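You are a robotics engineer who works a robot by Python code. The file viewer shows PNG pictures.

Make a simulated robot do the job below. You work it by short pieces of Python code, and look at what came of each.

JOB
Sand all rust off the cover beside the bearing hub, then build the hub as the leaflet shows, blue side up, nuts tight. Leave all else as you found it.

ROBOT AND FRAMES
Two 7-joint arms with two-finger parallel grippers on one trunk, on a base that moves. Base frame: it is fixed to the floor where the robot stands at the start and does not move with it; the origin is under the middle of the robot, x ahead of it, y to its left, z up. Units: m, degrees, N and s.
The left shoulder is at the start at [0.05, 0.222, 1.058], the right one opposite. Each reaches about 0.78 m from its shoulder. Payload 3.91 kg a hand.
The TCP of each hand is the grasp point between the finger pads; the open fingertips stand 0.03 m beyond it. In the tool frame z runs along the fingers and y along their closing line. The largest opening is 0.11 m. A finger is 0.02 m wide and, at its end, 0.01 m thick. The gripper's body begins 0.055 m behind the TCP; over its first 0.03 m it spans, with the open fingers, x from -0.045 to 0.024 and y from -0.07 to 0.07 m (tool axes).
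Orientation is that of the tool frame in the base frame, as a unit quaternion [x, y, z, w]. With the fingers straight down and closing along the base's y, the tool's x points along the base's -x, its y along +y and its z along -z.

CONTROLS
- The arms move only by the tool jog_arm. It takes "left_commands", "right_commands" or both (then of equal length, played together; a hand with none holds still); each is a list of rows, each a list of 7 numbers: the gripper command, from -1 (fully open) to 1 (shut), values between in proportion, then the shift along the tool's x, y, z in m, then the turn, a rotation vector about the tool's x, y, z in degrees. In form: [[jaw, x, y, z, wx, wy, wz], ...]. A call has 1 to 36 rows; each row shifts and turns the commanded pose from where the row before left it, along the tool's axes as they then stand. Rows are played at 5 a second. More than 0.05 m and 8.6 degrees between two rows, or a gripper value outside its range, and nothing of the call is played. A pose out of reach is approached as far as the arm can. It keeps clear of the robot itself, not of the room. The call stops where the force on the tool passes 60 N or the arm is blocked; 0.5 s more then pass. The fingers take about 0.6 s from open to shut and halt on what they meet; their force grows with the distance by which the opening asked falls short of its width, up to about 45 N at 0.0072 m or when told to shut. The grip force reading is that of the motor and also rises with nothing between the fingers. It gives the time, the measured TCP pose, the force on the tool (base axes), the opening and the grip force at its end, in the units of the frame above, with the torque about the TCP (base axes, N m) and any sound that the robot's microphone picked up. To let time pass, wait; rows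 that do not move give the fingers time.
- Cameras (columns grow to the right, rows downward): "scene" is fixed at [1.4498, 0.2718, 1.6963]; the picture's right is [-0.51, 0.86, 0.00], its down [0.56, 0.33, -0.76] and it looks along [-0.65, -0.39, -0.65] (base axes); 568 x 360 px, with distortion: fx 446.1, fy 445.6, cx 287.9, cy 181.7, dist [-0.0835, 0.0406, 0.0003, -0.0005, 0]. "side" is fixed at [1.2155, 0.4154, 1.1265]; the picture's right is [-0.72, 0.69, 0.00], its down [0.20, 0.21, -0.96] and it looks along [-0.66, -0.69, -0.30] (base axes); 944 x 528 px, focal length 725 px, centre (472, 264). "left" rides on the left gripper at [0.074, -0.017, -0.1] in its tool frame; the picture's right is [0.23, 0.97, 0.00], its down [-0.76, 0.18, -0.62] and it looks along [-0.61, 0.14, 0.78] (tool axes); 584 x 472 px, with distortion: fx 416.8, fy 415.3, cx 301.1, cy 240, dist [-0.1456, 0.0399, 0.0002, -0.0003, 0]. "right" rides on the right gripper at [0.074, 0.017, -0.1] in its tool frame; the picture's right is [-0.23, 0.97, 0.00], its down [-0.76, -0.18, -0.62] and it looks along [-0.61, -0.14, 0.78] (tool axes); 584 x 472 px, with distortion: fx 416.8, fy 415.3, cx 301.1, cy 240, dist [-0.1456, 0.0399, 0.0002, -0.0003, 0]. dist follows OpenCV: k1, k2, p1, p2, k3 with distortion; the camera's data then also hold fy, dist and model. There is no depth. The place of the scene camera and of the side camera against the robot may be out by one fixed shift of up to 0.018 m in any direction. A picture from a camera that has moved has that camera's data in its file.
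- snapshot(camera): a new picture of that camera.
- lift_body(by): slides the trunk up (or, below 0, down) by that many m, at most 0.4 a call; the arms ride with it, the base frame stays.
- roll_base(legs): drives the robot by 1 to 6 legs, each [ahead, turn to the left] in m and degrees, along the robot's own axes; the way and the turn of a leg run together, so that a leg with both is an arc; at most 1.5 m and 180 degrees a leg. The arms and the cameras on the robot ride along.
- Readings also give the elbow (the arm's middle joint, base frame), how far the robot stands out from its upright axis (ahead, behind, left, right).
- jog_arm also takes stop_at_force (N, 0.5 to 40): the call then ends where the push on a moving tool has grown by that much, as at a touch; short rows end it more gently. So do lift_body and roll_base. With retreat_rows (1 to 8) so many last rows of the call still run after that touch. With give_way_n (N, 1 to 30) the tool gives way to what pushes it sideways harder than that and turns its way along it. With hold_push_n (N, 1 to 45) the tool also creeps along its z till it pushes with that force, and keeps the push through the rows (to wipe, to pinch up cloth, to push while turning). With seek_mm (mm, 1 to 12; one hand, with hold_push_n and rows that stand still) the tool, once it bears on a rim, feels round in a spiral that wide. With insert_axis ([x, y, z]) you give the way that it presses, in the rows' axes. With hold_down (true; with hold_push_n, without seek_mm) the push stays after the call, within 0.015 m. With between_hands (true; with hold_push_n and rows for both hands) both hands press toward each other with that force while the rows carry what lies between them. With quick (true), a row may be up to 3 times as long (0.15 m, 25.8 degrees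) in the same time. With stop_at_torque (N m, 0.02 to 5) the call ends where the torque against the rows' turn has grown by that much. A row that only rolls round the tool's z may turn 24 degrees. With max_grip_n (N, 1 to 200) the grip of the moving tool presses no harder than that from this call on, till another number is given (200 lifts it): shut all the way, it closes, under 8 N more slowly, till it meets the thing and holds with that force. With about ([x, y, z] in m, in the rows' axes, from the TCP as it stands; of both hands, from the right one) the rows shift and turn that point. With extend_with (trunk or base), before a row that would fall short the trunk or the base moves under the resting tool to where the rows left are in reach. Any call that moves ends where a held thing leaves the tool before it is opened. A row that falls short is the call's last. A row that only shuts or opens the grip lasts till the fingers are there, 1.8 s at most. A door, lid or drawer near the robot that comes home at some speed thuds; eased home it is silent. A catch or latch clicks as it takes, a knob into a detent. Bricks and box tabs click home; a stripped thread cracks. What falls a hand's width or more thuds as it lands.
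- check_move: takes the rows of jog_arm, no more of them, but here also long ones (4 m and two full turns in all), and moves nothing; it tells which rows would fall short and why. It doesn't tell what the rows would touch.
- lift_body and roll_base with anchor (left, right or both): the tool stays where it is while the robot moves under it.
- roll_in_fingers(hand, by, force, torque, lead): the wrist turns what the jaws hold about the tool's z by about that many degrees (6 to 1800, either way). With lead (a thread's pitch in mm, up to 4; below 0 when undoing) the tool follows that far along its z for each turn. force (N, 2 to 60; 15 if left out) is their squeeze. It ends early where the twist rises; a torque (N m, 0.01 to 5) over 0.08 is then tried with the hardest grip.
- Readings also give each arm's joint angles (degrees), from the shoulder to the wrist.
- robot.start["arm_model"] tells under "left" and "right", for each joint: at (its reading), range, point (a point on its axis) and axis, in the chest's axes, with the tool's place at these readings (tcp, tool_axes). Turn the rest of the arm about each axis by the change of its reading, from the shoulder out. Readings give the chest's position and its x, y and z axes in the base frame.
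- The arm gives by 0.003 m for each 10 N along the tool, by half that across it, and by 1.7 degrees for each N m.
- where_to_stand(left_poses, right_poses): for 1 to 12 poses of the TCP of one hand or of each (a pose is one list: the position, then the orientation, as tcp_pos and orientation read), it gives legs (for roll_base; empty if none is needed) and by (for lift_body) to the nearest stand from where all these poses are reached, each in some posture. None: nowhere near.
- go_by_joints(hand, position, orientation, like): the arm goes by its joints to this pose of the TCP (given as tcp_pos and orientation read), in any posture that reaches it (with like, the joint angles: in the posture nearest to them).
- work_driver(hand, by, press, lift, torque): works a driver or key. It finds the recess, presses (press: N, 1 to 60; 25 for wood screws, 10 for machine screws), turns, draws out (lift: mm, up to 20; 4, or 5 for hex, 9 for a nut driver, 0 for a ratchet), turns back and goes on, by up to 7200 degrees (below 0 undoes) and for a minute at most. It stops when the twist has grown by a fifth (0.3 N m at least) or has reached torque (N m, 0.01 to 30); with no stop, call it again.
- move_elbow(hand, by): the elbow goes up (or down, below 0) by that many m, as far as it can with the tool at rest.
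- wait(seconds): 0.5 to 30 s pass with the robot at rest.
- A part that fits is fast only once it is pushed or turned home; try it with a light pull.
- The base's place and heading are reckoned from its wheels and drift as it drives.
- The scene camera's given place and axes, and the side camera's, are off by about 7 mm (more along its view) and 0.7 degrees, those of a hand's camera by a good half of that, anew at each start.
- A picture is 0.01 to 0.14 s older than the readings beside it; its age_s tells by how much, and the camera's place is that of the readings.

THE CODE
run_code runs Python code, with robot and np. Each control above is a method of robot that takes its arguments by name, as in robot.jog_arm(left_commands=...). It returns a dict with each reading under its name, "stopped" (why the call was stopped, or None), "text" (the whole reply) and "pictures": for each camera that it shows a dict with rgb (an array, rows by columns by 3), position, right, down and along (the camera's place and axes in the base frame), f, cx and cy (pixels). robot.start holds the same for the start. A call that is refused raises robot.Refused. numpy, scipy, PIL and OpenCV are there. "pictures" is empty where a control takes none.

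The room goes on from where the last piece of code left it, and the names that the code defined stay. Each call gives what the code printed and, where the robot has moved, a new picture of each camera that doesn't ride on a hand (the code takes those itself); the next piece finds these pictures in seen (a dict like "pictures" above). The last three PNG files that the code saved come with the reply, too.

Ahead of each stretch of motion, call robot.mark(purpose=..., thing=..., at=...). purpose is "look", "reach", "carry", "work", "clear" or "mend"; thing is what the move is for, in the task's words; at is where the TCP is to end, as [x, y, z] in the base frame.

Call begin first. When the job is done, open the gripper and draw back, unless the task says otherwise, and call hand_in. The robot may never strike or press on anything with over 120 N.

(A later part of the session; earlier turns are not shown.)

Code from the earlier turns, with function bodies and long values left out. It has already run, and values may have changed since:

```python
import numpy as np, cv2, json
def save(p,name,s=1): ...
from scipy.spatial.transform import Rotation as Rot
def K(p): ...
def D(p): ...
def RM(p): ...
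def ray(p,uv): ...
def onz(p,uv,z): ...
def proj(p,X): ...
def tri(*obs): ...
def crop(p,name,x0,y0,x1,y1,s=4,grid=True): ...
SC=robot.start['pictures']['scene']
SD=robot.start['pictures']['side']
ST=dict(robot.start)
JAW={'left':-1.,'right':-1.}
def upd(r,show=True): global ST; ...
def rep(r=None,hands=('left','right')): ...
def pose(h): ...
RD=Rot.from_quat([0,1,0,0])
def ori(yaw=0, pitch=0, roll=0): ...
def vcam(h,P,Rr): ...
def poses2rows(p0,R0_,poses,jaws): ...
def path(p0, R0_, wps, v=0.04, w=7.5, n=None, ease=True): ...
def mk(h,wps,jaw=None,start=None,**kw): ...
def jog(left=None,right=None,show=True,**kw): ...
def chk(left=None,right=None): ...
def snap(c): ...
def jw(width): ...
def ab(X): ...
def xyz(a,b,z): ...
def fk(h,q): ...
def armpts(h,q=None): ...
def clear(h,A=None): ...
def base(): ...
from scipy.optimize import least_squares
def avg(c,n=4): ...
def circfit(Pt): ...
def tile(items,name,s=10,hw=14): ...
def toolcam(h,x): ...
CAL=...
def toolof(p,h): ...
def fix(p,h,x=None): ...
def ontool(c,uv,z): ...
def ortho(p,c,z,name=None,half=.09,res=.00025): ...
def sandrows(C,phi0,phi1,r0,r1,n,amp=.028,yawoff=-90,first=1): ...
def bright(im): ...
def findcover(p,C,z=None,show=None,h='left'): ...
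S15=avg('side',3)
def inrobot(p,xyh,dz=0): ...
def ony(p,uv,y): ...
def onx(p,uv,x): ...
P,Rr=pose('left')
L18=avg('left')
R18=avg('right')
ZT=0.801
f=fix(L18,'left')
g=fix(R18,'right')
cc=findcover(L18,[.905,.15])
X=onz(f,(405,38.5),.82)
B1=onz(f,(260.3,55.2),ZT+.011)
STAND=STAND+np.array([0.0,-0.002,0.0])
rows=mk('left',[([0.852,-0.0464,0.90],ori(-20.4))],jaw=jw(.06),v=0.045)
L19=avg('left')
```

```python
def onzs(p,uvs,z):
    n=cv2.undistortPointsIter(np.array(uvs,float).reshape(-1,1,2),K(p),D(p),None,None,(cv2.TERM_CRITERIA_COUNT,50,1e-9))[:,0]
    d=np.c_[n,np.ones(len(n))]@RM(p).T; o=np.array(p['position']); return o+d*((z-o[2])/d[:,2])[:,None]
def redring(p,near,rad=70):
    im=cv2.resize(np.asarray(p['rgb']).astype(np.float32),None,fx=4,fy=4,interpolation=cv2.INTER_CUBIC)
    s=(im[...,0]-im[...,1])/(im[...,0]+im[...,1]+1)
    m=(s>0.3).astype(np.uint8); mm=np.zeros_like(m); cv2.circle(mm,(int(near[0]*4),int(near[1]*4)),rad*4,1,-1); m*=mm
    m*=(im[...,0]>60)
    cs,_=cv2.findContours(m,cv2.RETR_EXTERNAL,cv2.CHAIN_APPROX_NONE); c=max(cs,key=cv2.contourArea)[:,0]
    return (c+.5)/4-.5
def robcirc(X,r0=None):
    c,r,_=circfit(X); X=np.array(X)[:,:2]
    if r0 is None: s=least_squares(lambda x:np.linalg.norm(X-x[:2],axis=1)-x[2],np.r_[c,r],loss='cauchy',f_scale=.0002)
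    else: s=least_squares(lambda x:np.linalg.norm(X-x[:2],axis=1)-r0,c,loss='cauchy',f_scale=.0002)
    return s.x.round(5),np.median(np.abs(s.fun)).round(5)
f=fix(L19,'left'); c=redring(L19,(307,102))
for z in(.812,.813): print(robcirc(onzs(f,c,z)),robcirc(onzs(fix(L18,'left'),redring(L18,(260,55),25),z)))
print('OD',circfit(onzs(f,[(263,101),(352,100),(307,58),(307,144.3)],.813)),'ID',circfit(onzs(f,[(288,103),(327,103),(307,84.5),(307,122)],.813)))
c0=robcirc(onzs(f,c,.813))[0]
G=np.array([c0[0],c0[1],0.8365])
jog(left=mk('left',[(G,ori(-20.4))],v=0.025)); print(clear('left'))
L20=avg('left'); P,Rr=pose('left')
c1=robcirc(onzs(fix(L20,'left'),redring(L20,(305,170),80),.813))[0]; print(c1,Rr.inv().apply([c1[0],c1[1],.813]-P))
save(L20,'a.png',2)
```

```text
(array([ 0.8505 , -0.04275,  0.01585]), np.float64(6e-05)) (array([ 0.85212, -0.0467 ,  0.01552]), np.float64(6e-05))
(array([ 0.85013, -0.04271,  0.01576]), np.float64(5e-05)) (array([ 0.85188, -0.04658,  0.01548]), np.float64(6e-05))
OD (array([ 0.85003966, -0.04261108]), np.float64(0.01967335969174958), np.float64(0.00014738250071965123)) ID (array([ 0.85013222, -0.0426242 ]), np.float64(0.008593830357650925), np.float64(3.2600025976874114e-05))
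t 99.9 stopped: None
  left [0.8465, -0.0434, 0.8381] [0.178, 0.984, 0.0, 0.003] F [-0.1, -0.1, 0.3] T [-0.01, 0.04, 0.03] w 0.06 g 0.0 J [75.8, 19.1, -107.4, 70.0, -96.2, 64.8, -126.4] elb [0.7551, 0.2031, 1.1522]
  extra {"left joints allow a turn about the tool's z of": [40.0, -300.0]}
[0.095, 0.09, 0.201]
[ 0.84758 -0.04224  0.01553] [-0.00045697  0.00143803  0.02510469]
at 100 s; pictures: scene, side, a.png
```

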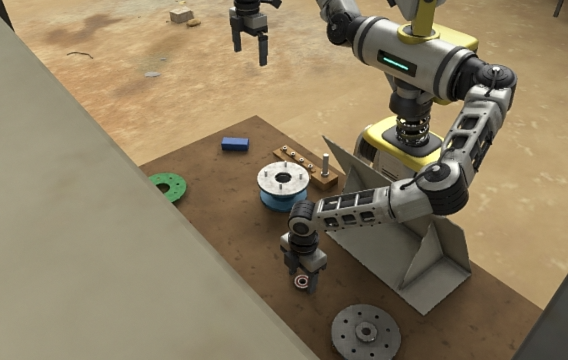

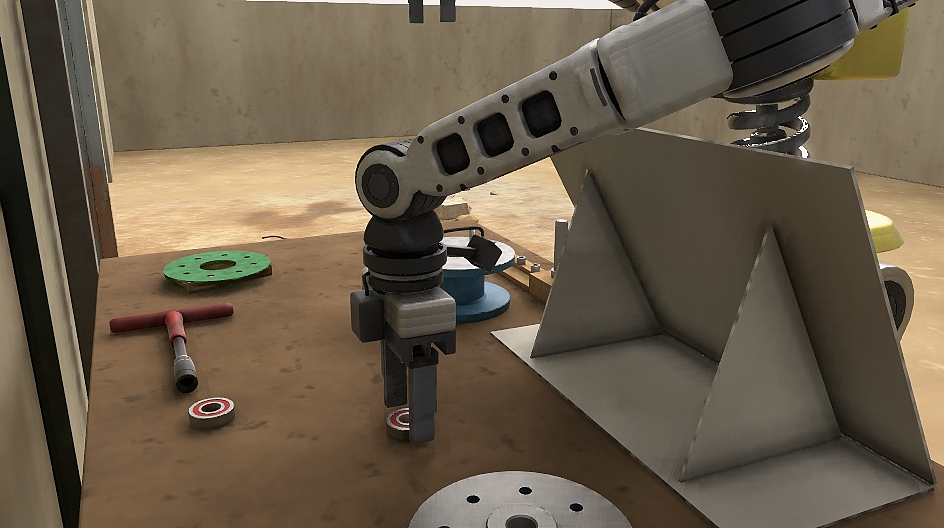

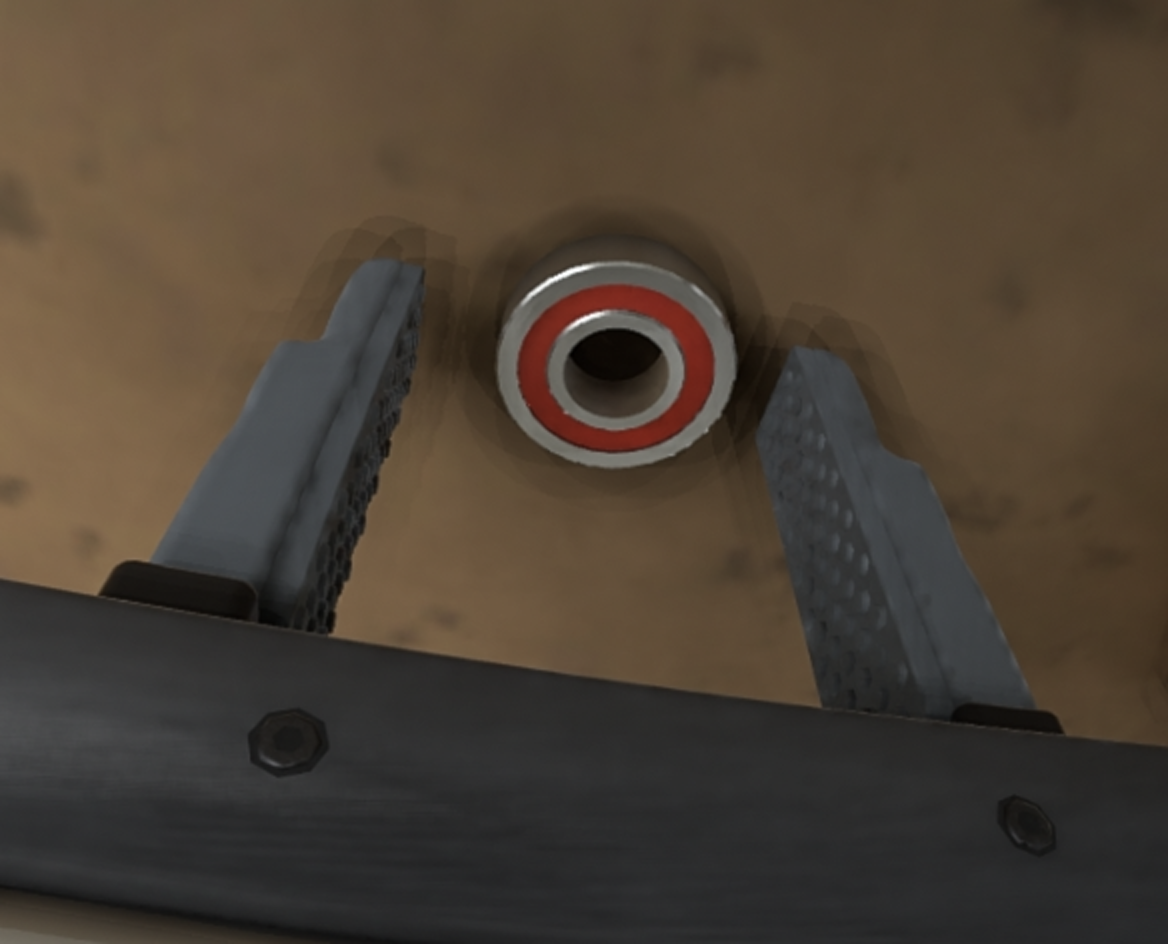

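```python
TRK={}
def trk_reset(h,var=1.0):
    P,Rr=np.array(ST[h+'_tcp_pos'],float),Rot.from_quat(ST[h+'_orientation']); TRK[h]=dict(P=P,R=Rr,C=np.eye(3)*var,vr=1.0)
def trk_update(h,rows,loose=False):
    t=TRK[h]; P,Rr=t['P'].copy(),t['R']; P0=P.copy(); dirs=[]
    for r in rows:
        d=Rr.apply(r[1:4]); P=P+d; dirs.append(d); Rr=Rr*Rot.from_rotvec(r[4:7],degrees=True)
    C=t['C']+np.eye(3)*0.03*(1+np.linalg.norm(P-P0)*20); vr=t['vr']+.03
    Pm,Rm=np.array(ST[h+'_tcp_pos'],float),Rot.from_quat(ST[h+'_orientation'])
    if loose:
        z=Rr.apply([0,0,1]); C=C+1e4*np.outer(z,z)
        for d in dirs:
            if np.linalg.norm(d)>1e-6 and loose==2: u=d/np.linalg.norm(d); C=C+1e4*np.outer(u,u)
    Kk=C@np.linalg.inv(C+np.eye(3)); Pn=P+Kk@(Pm-P)
    if np.linalg.norm(Pm-Pn)>.006 or (Rr.inv()*Rm).magnitude()>.03: print('  (tracker reset',(Pm-Pn).round(4),round(np.degrees((Rr.inv()*Rm).magnitude()),1),')'); trk_reset(h); return
    k=vr/(vr+1); Rr=Rr*Rot.from_rotvec((Rr.inv()*Rm).as_rotvec()*k)
    TRK[h]=dict(P=Pn,R=Rr,C=(np.eye(3)-Kk)@C,vr=vr*(1-k))
def mpose(h): return np.array(ST[h+'_tcp_pos'],float),Rot.from_quat(ST[h+'_orientation'])
def pose(h): return TRK[h]['P'].copy(),TRK[h]['R']
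for h in('left','right'): trk_reset(h)
def jog(left=None,right=None,show=True,**kw):
    a={}
    if left is not None: a['left_commands']=left
    if right is not None: a['right_commands']=right
    r=robot.jog_arm(**a,**kw); upd(r,False)
    for h,x in(('left',left),('right',right)):
        if x is not None:
            JAW[h]=x[-1][0]
            if 'seek_mm' in kw or 'give_way_n' in kw or 'about' in kw or 'extend_with' in kw: trk_reset(h)
            else: trk_update(h,x,loose=2 if r['stopped'] else (1 if 'hold_push_n' in kw else 0))
    if show:
        rep(r,[h for h,x in(('left',left),('right',right)) if x is not None])
        for h,x in(('left',left),('right',right)):
            if x is not None: print('  trk',h,TRK[h]['P'].round(4),(RD.inv()*TRK[h]['R']).as_euler('ZYX',degrees=True).round(2))
    return r
def cam(p,h,P=None,Rr=None):
    if P is None: P,Rr=pose(h)
    c=toolcam(h,CAL[h]); q=dict(p); q['position']=P+Rr.apply(c['position'])
    for k in('right','down','along'): q[k]=Rr.apply(c[k])
    q['P']=P;q['R']=Rr;q['h']=h
    return q
def shot(h,n=4): return cam(avg(h,n),h)
jog(left=[[jw(.055),0,0.0014,0.001,0,0,0],[1,0,0,0,0,0,0]])
L21=shot('left'); c21=redring(L21,(305,182),80); print('in tool',robcirc(onzs(toolcam('left',CAL['left']),c21,.024)))
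robot.mark(purpose='carry',thing='first bearing into the hub',at=[0.594,-0.246,0.905])
jog(left=mk('left',[(pose('left')[0]+[0,0,.04],ori(-20.4)),(xyz(0.76,0.12,0.99),ori(-20.4))],v=0.04)); print(clear('left'),[ab(x) for x in armpts('left')[[1,3,5]]])
L22=shot('left'); save(L22,'a.png',2)
```

```text
t 100.9 stopped: None
  left [0.8479, -0.0423, 0.8382] [0.177, 0.984, 0.002, 0.004] F [0.0, -0.1, 3.0] T [0.05, 0.01, -0.01] w 0.0384 g 44.8 J [75.8, 19.2, -107.4, 70.0, -96.4, 64.9, -126.4] elb [0.7551, 0.2031, 1.1522]
  extra {"left joints allow a turn about the tool's z of": [40.0, -300.0]}
  trk left [ 0.8475 -0.0422  0.8377] [20.45 -0.37 -0.19]
in tool (array([ 0.00118, -0.00015,  0.01537]), np.float64(6e-05))
t 102.8 stopped: None
  left [0.7568, -0.1553, 0.9883] [0.178, 0.984, -0.001, 0.0] F [-0.2, 0.4, 0.1] T [0.04, 0.0, 0.02] w 0.0384 g 44.4 J [89.7, 6.2, -99.1, 79.7, -88.7, 80.9, -107.3] elb [0.7543, 0.1308, 1.2238]
  extra {"left joints allow a turn about the tool's z of": [60.0, -280.0]}
  trk left [ 0.7552 -0.1536  0.9893] [ 2.044e+01 -1.000e-02  4.000e-02]
[0.163, 0.168, 0.153] [array([0.3618, 0.368 , 1.2271]), array([0.6596, 0.3842, 1.2224]), array([0.7632, 0.1184, 1.1776])]
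at 103 s; pictures: scene, side, a.png
```

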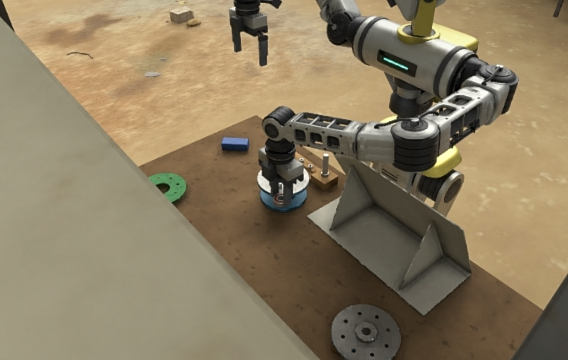

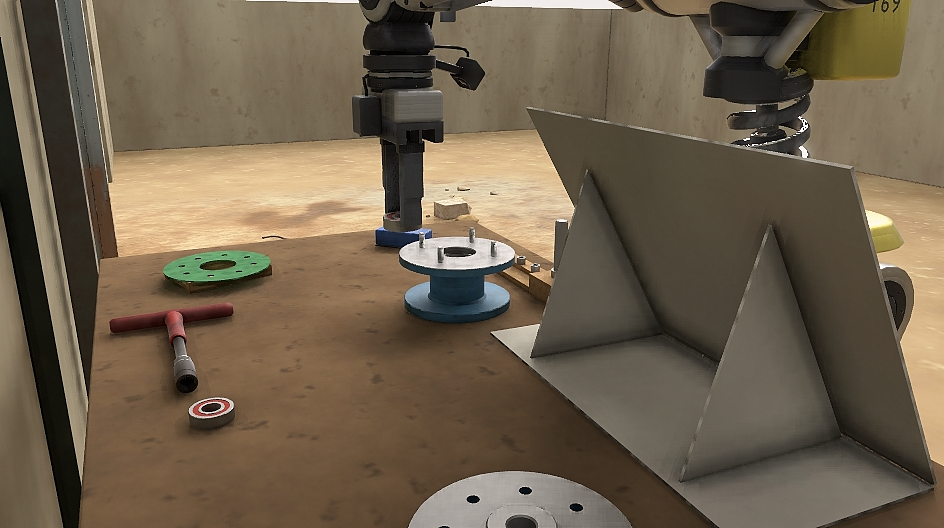

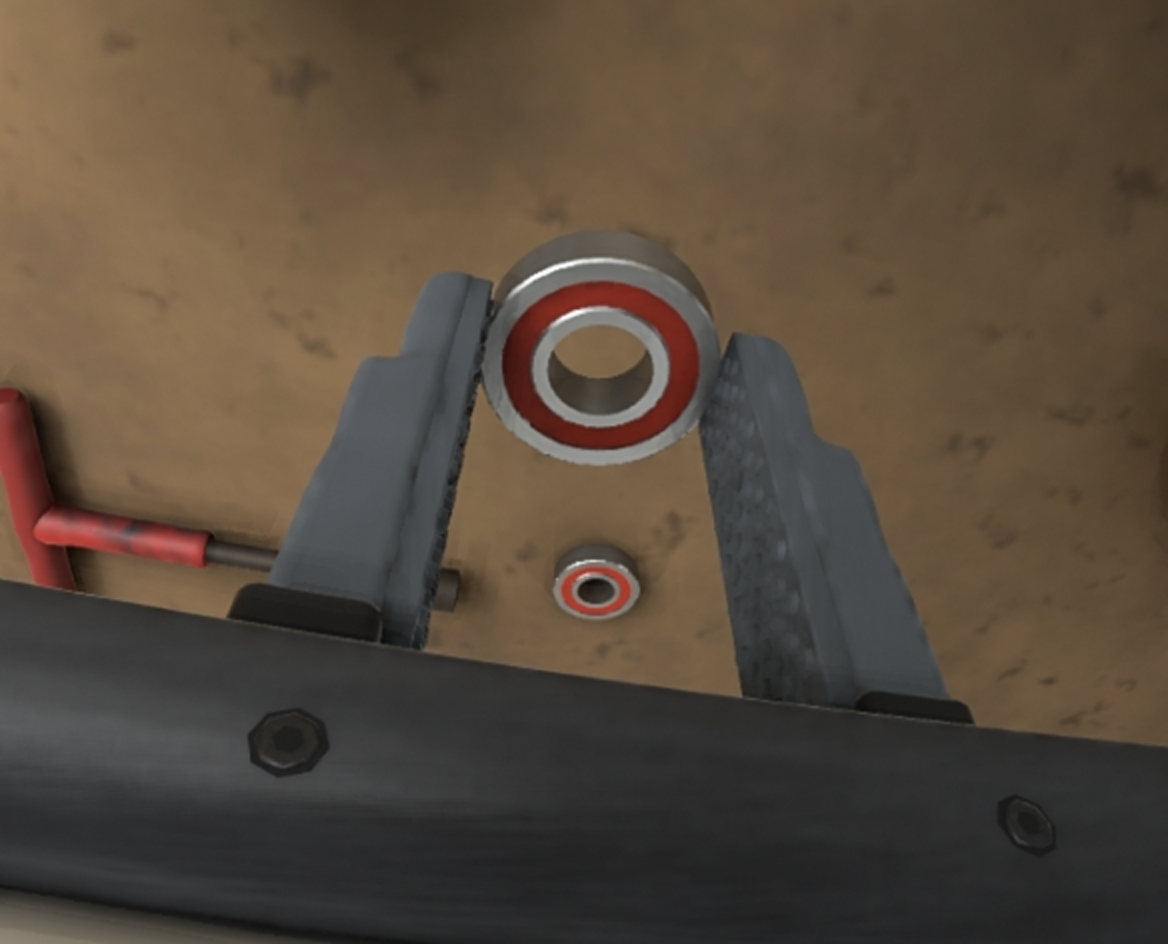

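```python
print('b2',robcirc(onzs(L22,redring(L22,(298,295),25),.813)))
B2=robcirc(onzs(L22,redring(L22,(298,295),25),.813))[0]
jog(left=mk('left',[(xyz(0.70,0.0,0.985),ori(-20.4)),(xyz(0.643,-0.023,0.965),ori(-20.4))],v=0.04)); print(clear('left'),[ab(x) for x in armpts('left')[[1,3,5]]])
L23=shot('left'); save(L23,'a.png',2)
```

```text
b2 (array([ 0.96354, -0.18482,  0.01561]), np.float64(0.00011))
t 104.3 stopped: None
  left [0.5939, -0.2445, 0.9657] [0.178, 0.984, -0.001, 0.001] F [0.0, -0.1, -0.3] T [0.01, 0.03, 0.0] w 0.0384 g 44.9 J [86.0, -17.8, -101.2, 75.9, -91.5, 79.3, -86.5] elb [0.6893, 0.0235, 1.2094]
  extra {"left joints allow a turn about the tool's z of": [80.0, -260.0]}
  trk left [ 0.5944 -0.2453  0.9652] [20.43 -0.04  0.03]
[0.15, 0.114, 0.099] [array([0.3612, 0.3688, 1.2316]), array([0.639 , 0.2625, 1.2084]), array([ 0.6416, -0.0212,  1.155 ])]
at 104 s; pictures: scene, side, a.png
```

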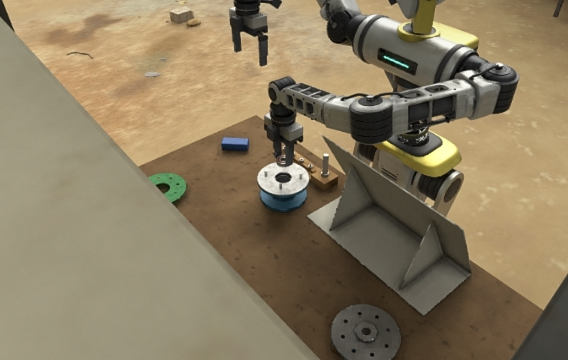

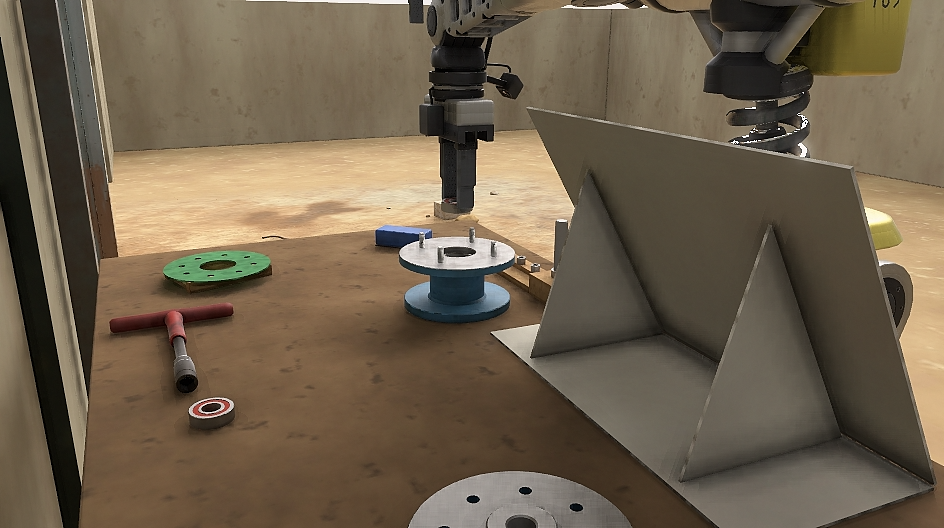

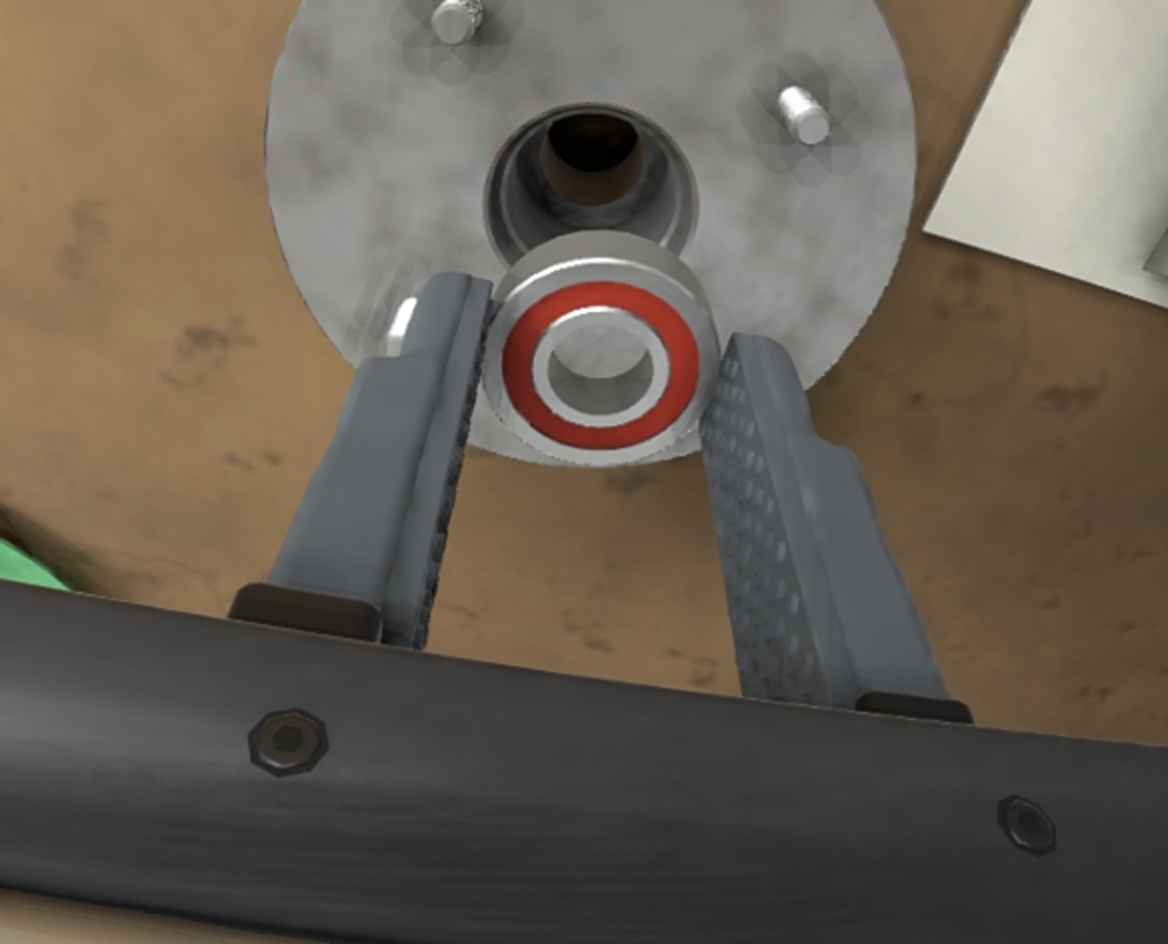

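```python
from scipy.ndimage import map_coordinates, gaussian_filter1d
def edgecirc(p,c,r,z,dr=.003,angs=None,fixr=False,it=2,ret=False,minq=.3):
    im=np.asarray(p['rgb']).astype(float); c=np.array(c[:2],float)
    angs=np.radians(np.arange(0,360,3.) if angs is None else np.array(angs,float))
    for k in range(it):
        rr=r+np.linspace(-dr,dr,61); U=np.c_[np.cos(angs),np.sin(angs)]
        X=c+U[:,None]*rr[None,:,None]; uv=proj(p,np.c_[X.reshape(-1,2),np.full(X.size//2,z)]).reshape(len(angs),61,2)
        ok=(uv[...,0].min(1)>1)&(uv[...,1].min(1)>1)&(uv[...,0].max(1)<im.shape[1]-2)&(uv[...,1].max(1)<im.shape[0]-2)
        pr=np.stack([map_coordinates(im[...,j],[uv[...,1],uv[...,0]],order=3,mode='nearest') for j in range(3)],-1)
        g=np.linalg.norm(gaussian_filter1d(pr,2,axis=1,order=1),axis=2); j=g[:,3:-3].argmax(1)+3
        Pt=(c+U*rr[j][:,None])[ok]
        if fixr: s=least_squares(lambda x:np.linalg.norm(Pt-x,axis=1)-r,c,loss='cauchy',f_scale=.0002,x_scale=.001); c=s.x
        else: s=least_squares(lambda x:np.linalg.norm(Pt-x[:2],axis=1)-x[2],np.r_[c,r],loss='cauchy',f_scale=.0002,x_scale=.001); c,r=s.x[:2],s.x[2]
        dr=max(dr*.5,.001)
    inl=np.abs(s.fun)<.0004
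    if ret: return c,r,Pt[inl]
    return c.round(5),round(float(r),5),int(inl.sum()),len(Pt)
HC=np.array([.5945,-.2455])
for z in(.868,.872,.876):
    c0=onz(L23,(295.5,102),z)
    print(z,'rim',edgecirc(L23,c0,.075,z,.006,it=3),'bore',edgecirc(L23,c0,.024,z,.002))
    c0=onz(g,(519.5,31.5),z); print('   R18 rim',edgecirc(g,c0,.075,z,.006,it=3))
crop(L23,'a.png',200,0,430,150,6)
```

```text
0.868 rim (array([ 0.59471, -0.24853]), 0.07514, 65, 86) bore (array([ 0.59436, -0.2476 ]), 0.02443, 70, 120)
   R18 rim (array([ 0.59612, -0.24403]), 0.07707, 53, 60)
0.872 rim (array([ 0.59321, -0.24824]), 0.07354, 67, 86) bore (array([ 0.59281, -0.24734]), 0.0239, 76, 120)
   R18 rim (array([ 0.59443, -0.24532]), 0.07634, 52, 60)
0.876 rim (array([ 0.59168, -0.24794]), 0.07193, 64, 86) bore (array([ 0.59139, -0.2471 ]), 0.02343, 73, 120)
   R18 rim (array([ 0.59274, -0.24663]), 0.0756, 53, 60)
at 104 s; pictures: a.png
```

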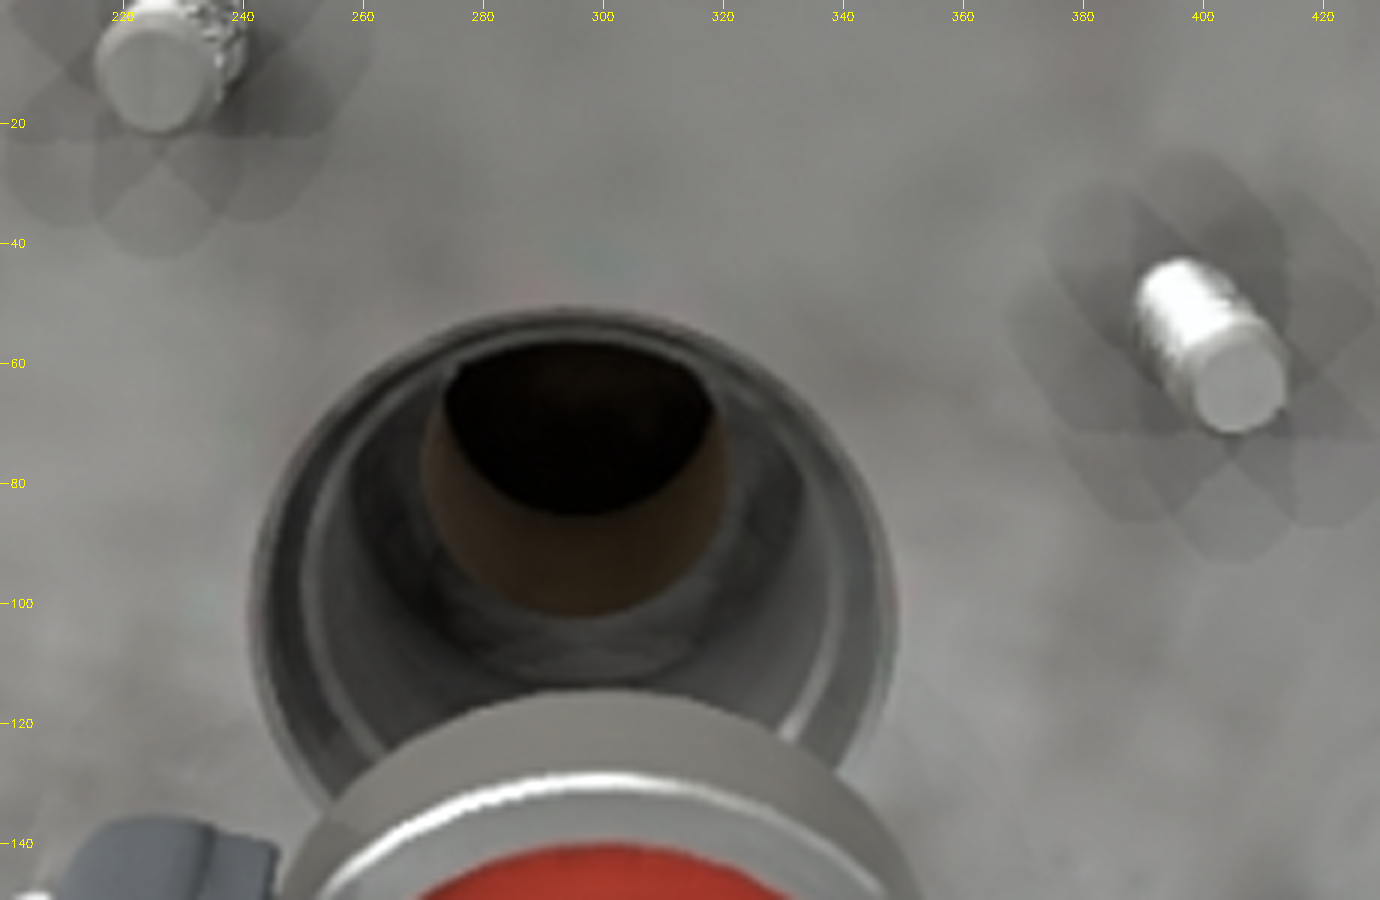

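```python
ZH=0.870
r=upd(robot.move_elbow(hand='left',by=0.06),False); trk_update('left',[]); print(clear('left'))
jog(left=mk('left',[([0.5947,-0.2477,0.912],ori(-20.4))],v=0.02)); print(clear('left'))
L24=shot('left'); save(L24,'a.png',2)
print('rim',edgecirc(L24,[.594,-.2477],.0743,ZH,.005,it=3))
P,Rr=pose('left'); print('bearing',robcirc(onzs(L24,redring(L24,(302,182),80),P[2]-.0245)))
```

```text
[0.204, 0.127, 0.099]
t 106.5 stopped: None
  left [0.5961, -0.2466, 0.9106] [0.177, 0.984, -0.001, 0.001] F [1.3, 0.5, 0.0] T [0.0, 0.0, 0.01] w 0.0384 g 44.9 J [85.3, -21.5, -112.7, 70.5, -87.2, 68.6, -88.4] elb [0.6797, 0.0101, 1.2071]
  extra {"left joints allow a turn about the tool's z of": [80.0, -260.0]}
  trk left [ 0.5951 -0.2474  0.9116] [ 2.04e+01 -3.00e-02  2.00e-02]
[0.146, 0.079, 0.102]
rim (array([ 0.59352, -0.24726]), 0.07442, 71, 90)
bearing (array([ 0.59422, -0.24732,  0.0155 ]), np.float64(6e-05))
at 107 s; pictures: scene, side, a.png
```

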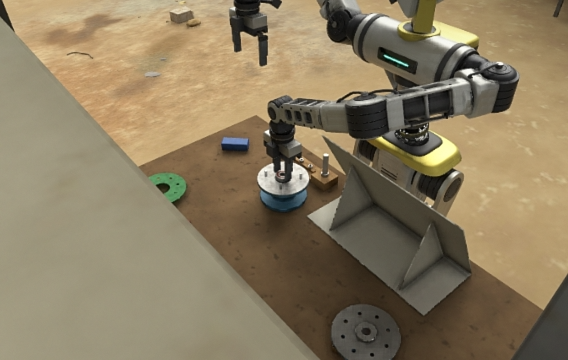

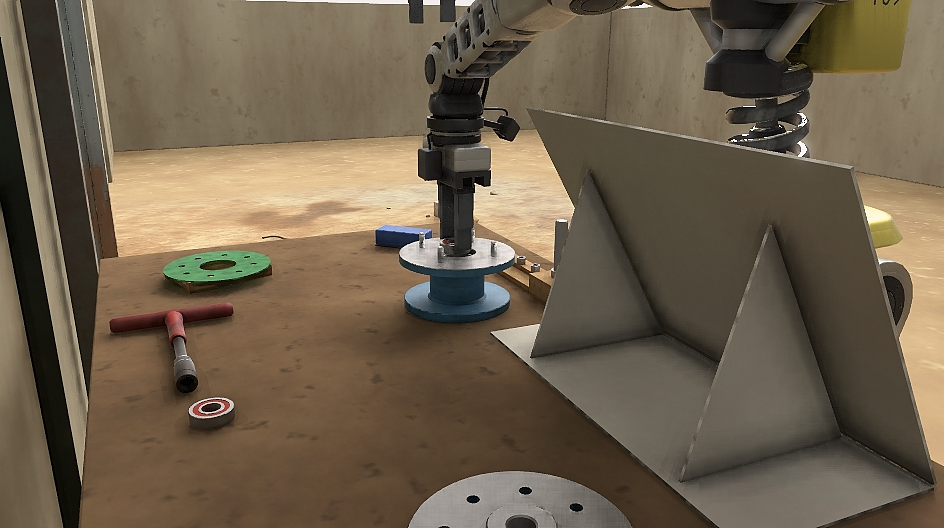

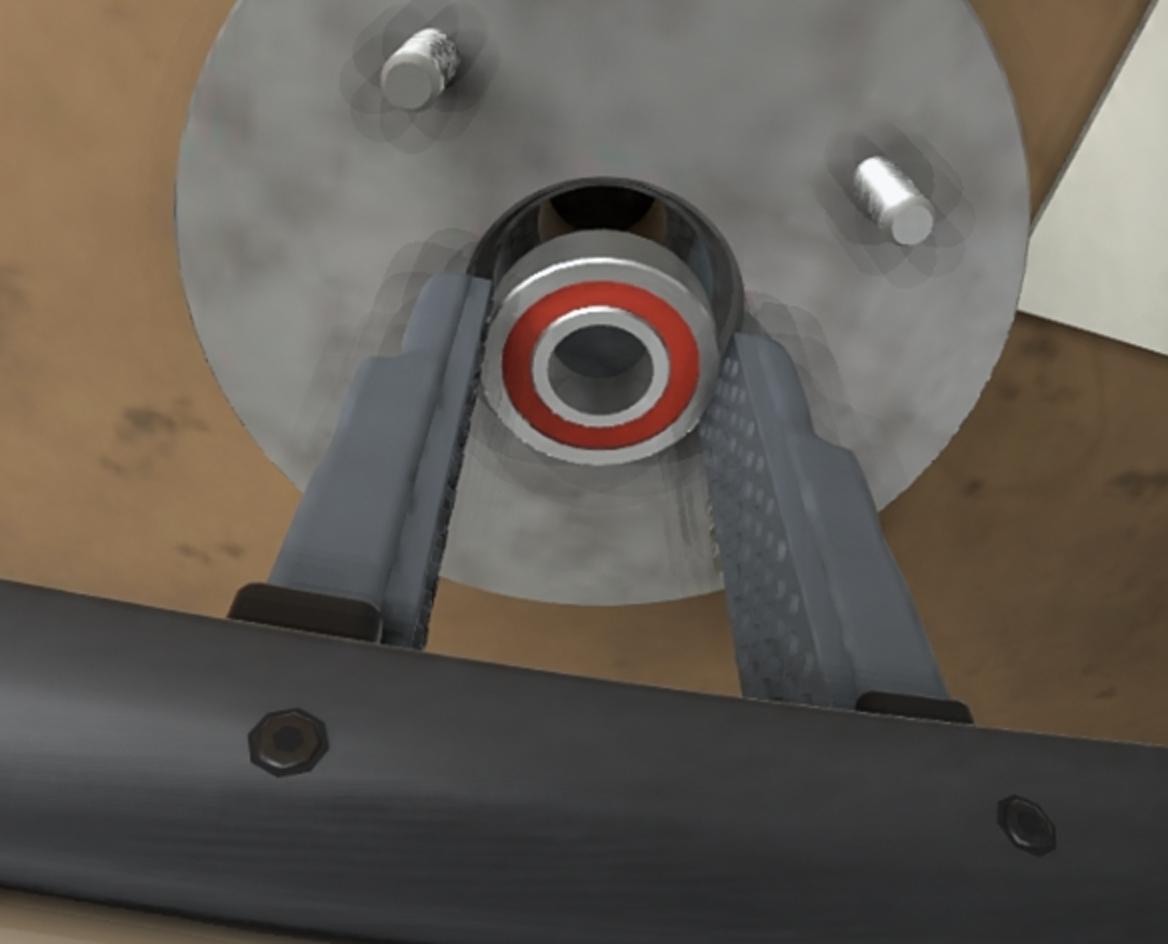

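```python
Sn=avg('side',3)
def anag(a,b): 
    a=a['rgb'].mean(2);b=b['rgb'].mean(2); return np.dstack([a,b,b]).astype(np.uint8)
crop(anag(SD,Sn),'a.png',470,90,944,528,2.5 if 0 else 3,False)
Cn=avg('scene',3); crop(anag(SC,Cn),'b.png',290,120,490,330,5,False)
```

```text
at 107 s; pictures: a.png, b.png
```

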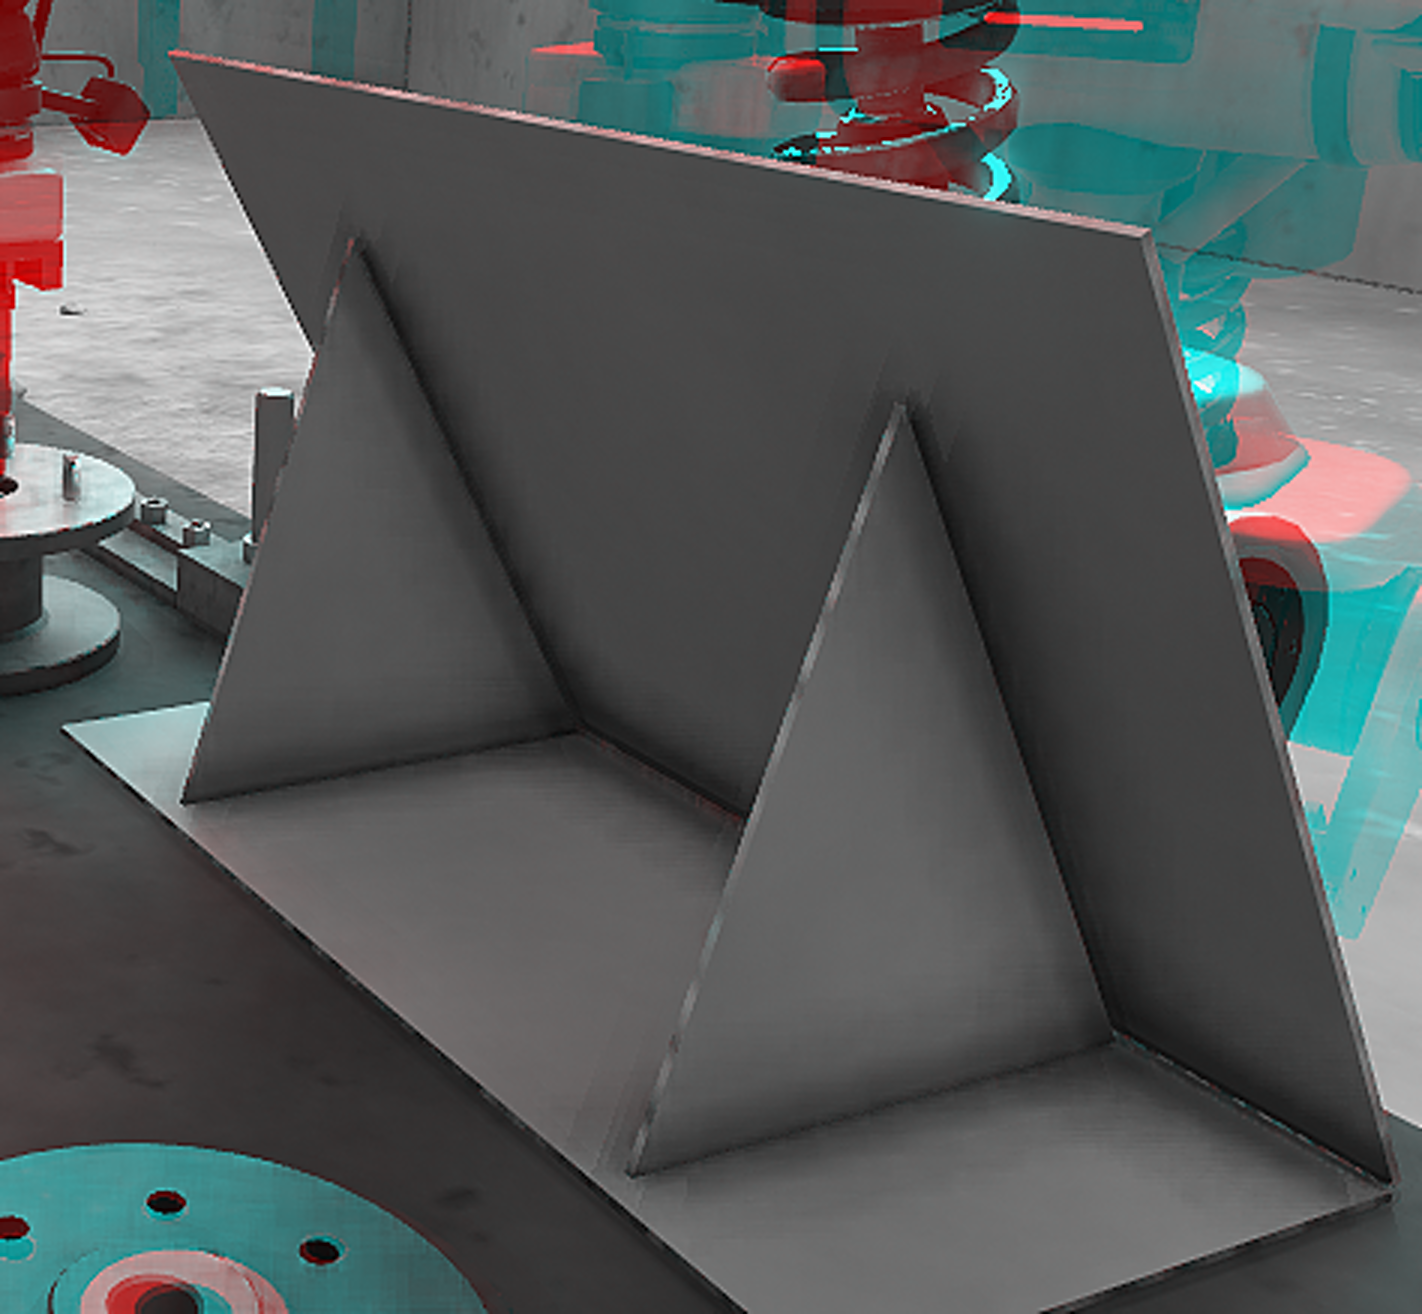

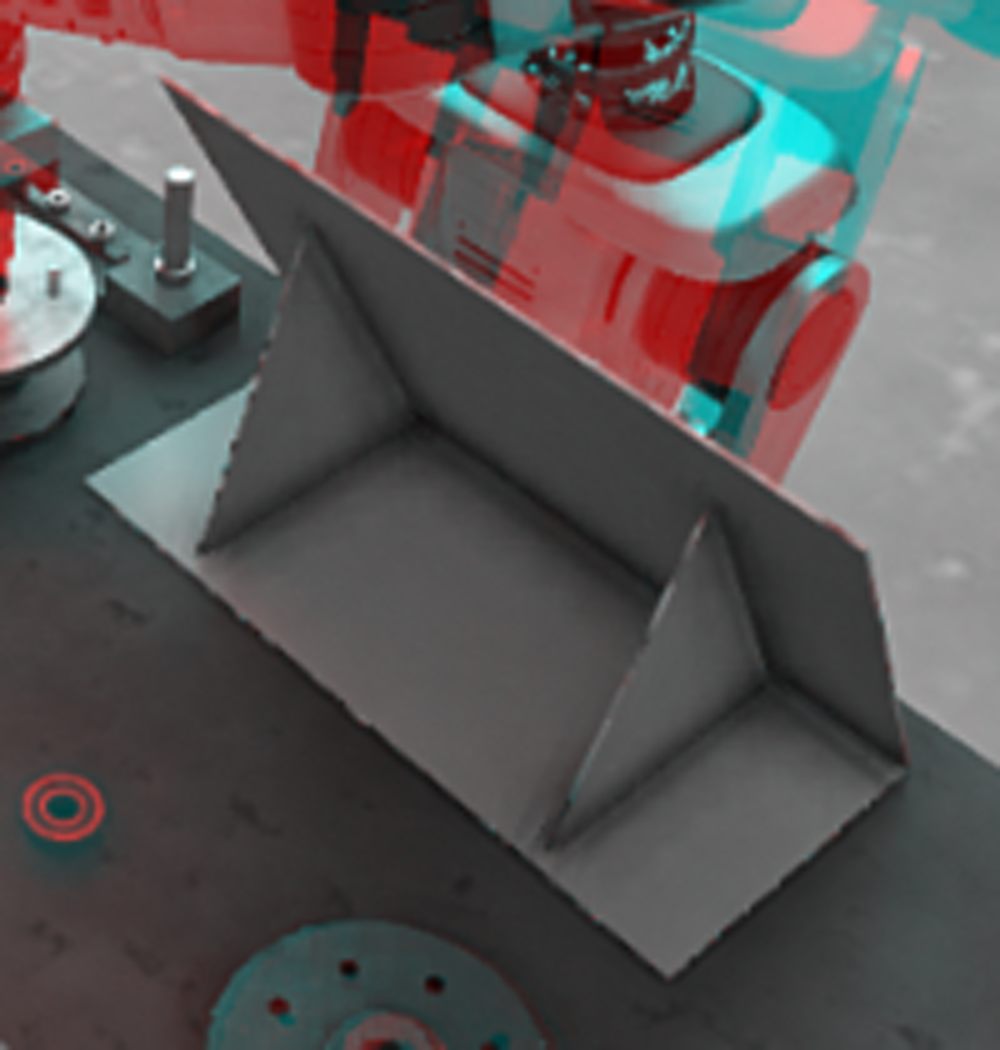

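```python
robot.mark(purpose='work',thing='seat the first bearing',at=[0.5945,-0.2473,0.90])
r=jog(left=[[1,0.0007,0.0002,0.003,0,0,0]]+[[1,0,0,0.002,0,0,0]]*6,stop_at_force=4)
L25=shot('left'); save(L25,'a.png',2); print(clear('left'))
print('rim',edgecirc(L25,[.594,-.2477],.0743,ZH,.005,it=3))
P,Rr=pose('left'); print('bearing',robcirc(onzs(L25,redring(L25,(302,182),80),P[2]-.0245)))
```

```text
t 108.4 stopped: stopped in row 7 (left hand): the force on the tool changed by as much as was asked; the commanded pose now lies on the row's line, as far along as the tool got
  left [0.5948, -0.2472, 0.9023] [0.176, 0.984, -0.001, -0.001] F [0.1, -0.6, 0.1] T [0.01, 0.02, 0.04] w 0.0384 g 45.4 J [82.0, -20.9, -111.0, 69.6, -90.8, 70.4, -88.4] elb [0.6795, 0.0093, 1.1885]
  extra {"left joints allow a turn about the tool's z of": [80.0, -260.0], 'stopped in row 7 (left hand)': "the force on the tool changed by as much as was asked; the commanded pose now lies on the row's line, as far along as the tool got"}
  trk left [ 0.5948 -0.2472  0.9023] [20.38 -0.    0.04]
[0.129, 0.067, 0.102]
rim (array([ 0.59392, -0.24752]), 0.07479, 64, 90)
bearing (array([ 0.59393, -0.24712,  0.0155 ]), np.float64(7e-05))
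at 108 s; pictures: scene, side, a.png
```

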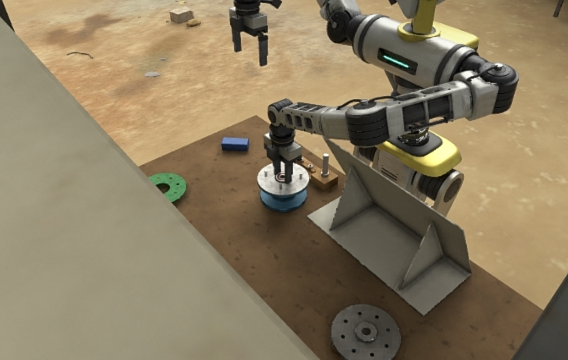

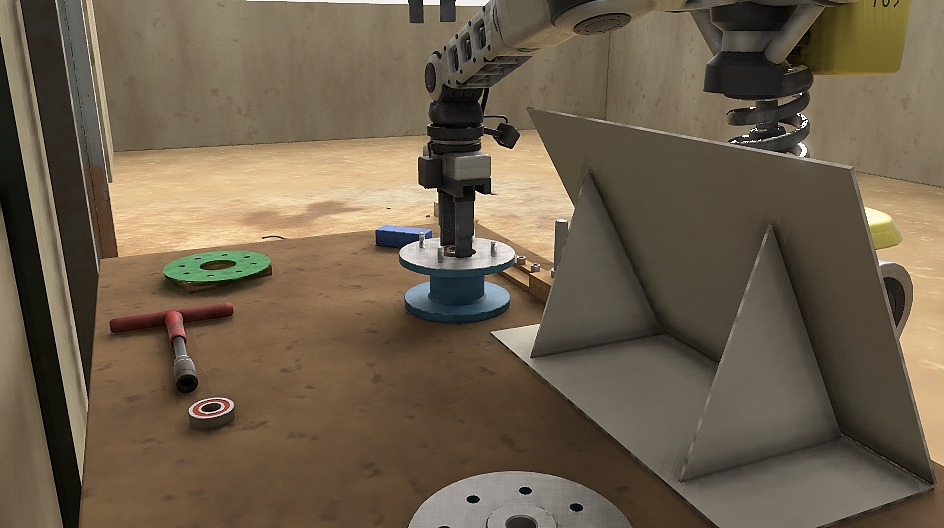

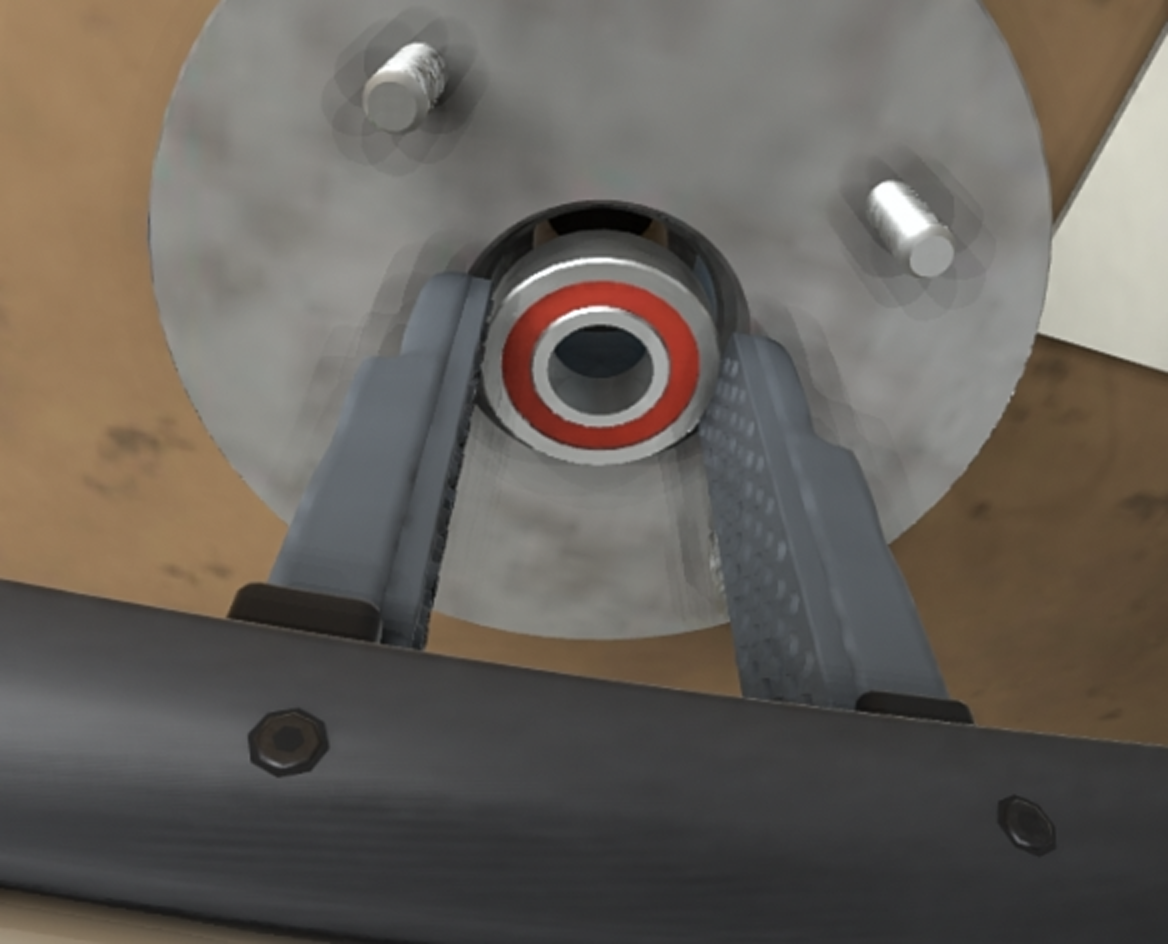

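```python
robot.mark(purpose='clear',thing='first bearing',at=[0.5945,-0.2473,0.96])
j=jw(.048)
r=jog(left=[[j,0,0,0,0,0,0],[j,0,0,0,0,0,0],[j,0,0,-.015,0,0,0],[j,0,0,-.03,0,0,0],[j,0,0,-.015,0,0,0]]); print(r['text'][-200:]); print(clear('left'))
L26=shot('left'); crop(L26,'a.png',200,20,400,190,6)
```

```text
t 110.1 stopped: None
  left [0.5946, -0.2479, 0.9611] [0.175, 0.985, -0.001, -0.001] F [1.1, 0.2, 0.0] T [-0.01, 0.0, 0.02] w 0.0482 g 0.1 J [88.7, -19.2, -105.1, 74.3, -87.1, 75.5, -87.1] elb [0.6861, 0.0173, 1.2239]
  extra {"left joints allow a turn about the tool's z of": [80.0, -260.0]}
  trk left [ 0.5948 -0.2474  0.9617] [2.033e+01 1.000e-02 6.000e-02]
ot x, y, heading: [0.3427, 0.0298, -19.2]
stands out: [0.384, 0.293, 0.293, 0.536]
chest position: [0.3454, 0.0272, 1.2322]
chest axes: [[0.9414, -0.3372, 0.0], [0.3372, 0.9414, 0.0], [0.0, 0.0, 1.0]]
[0.161, 0.115, 0.102]
at 110 s; pictures: scene, side, a.png
```

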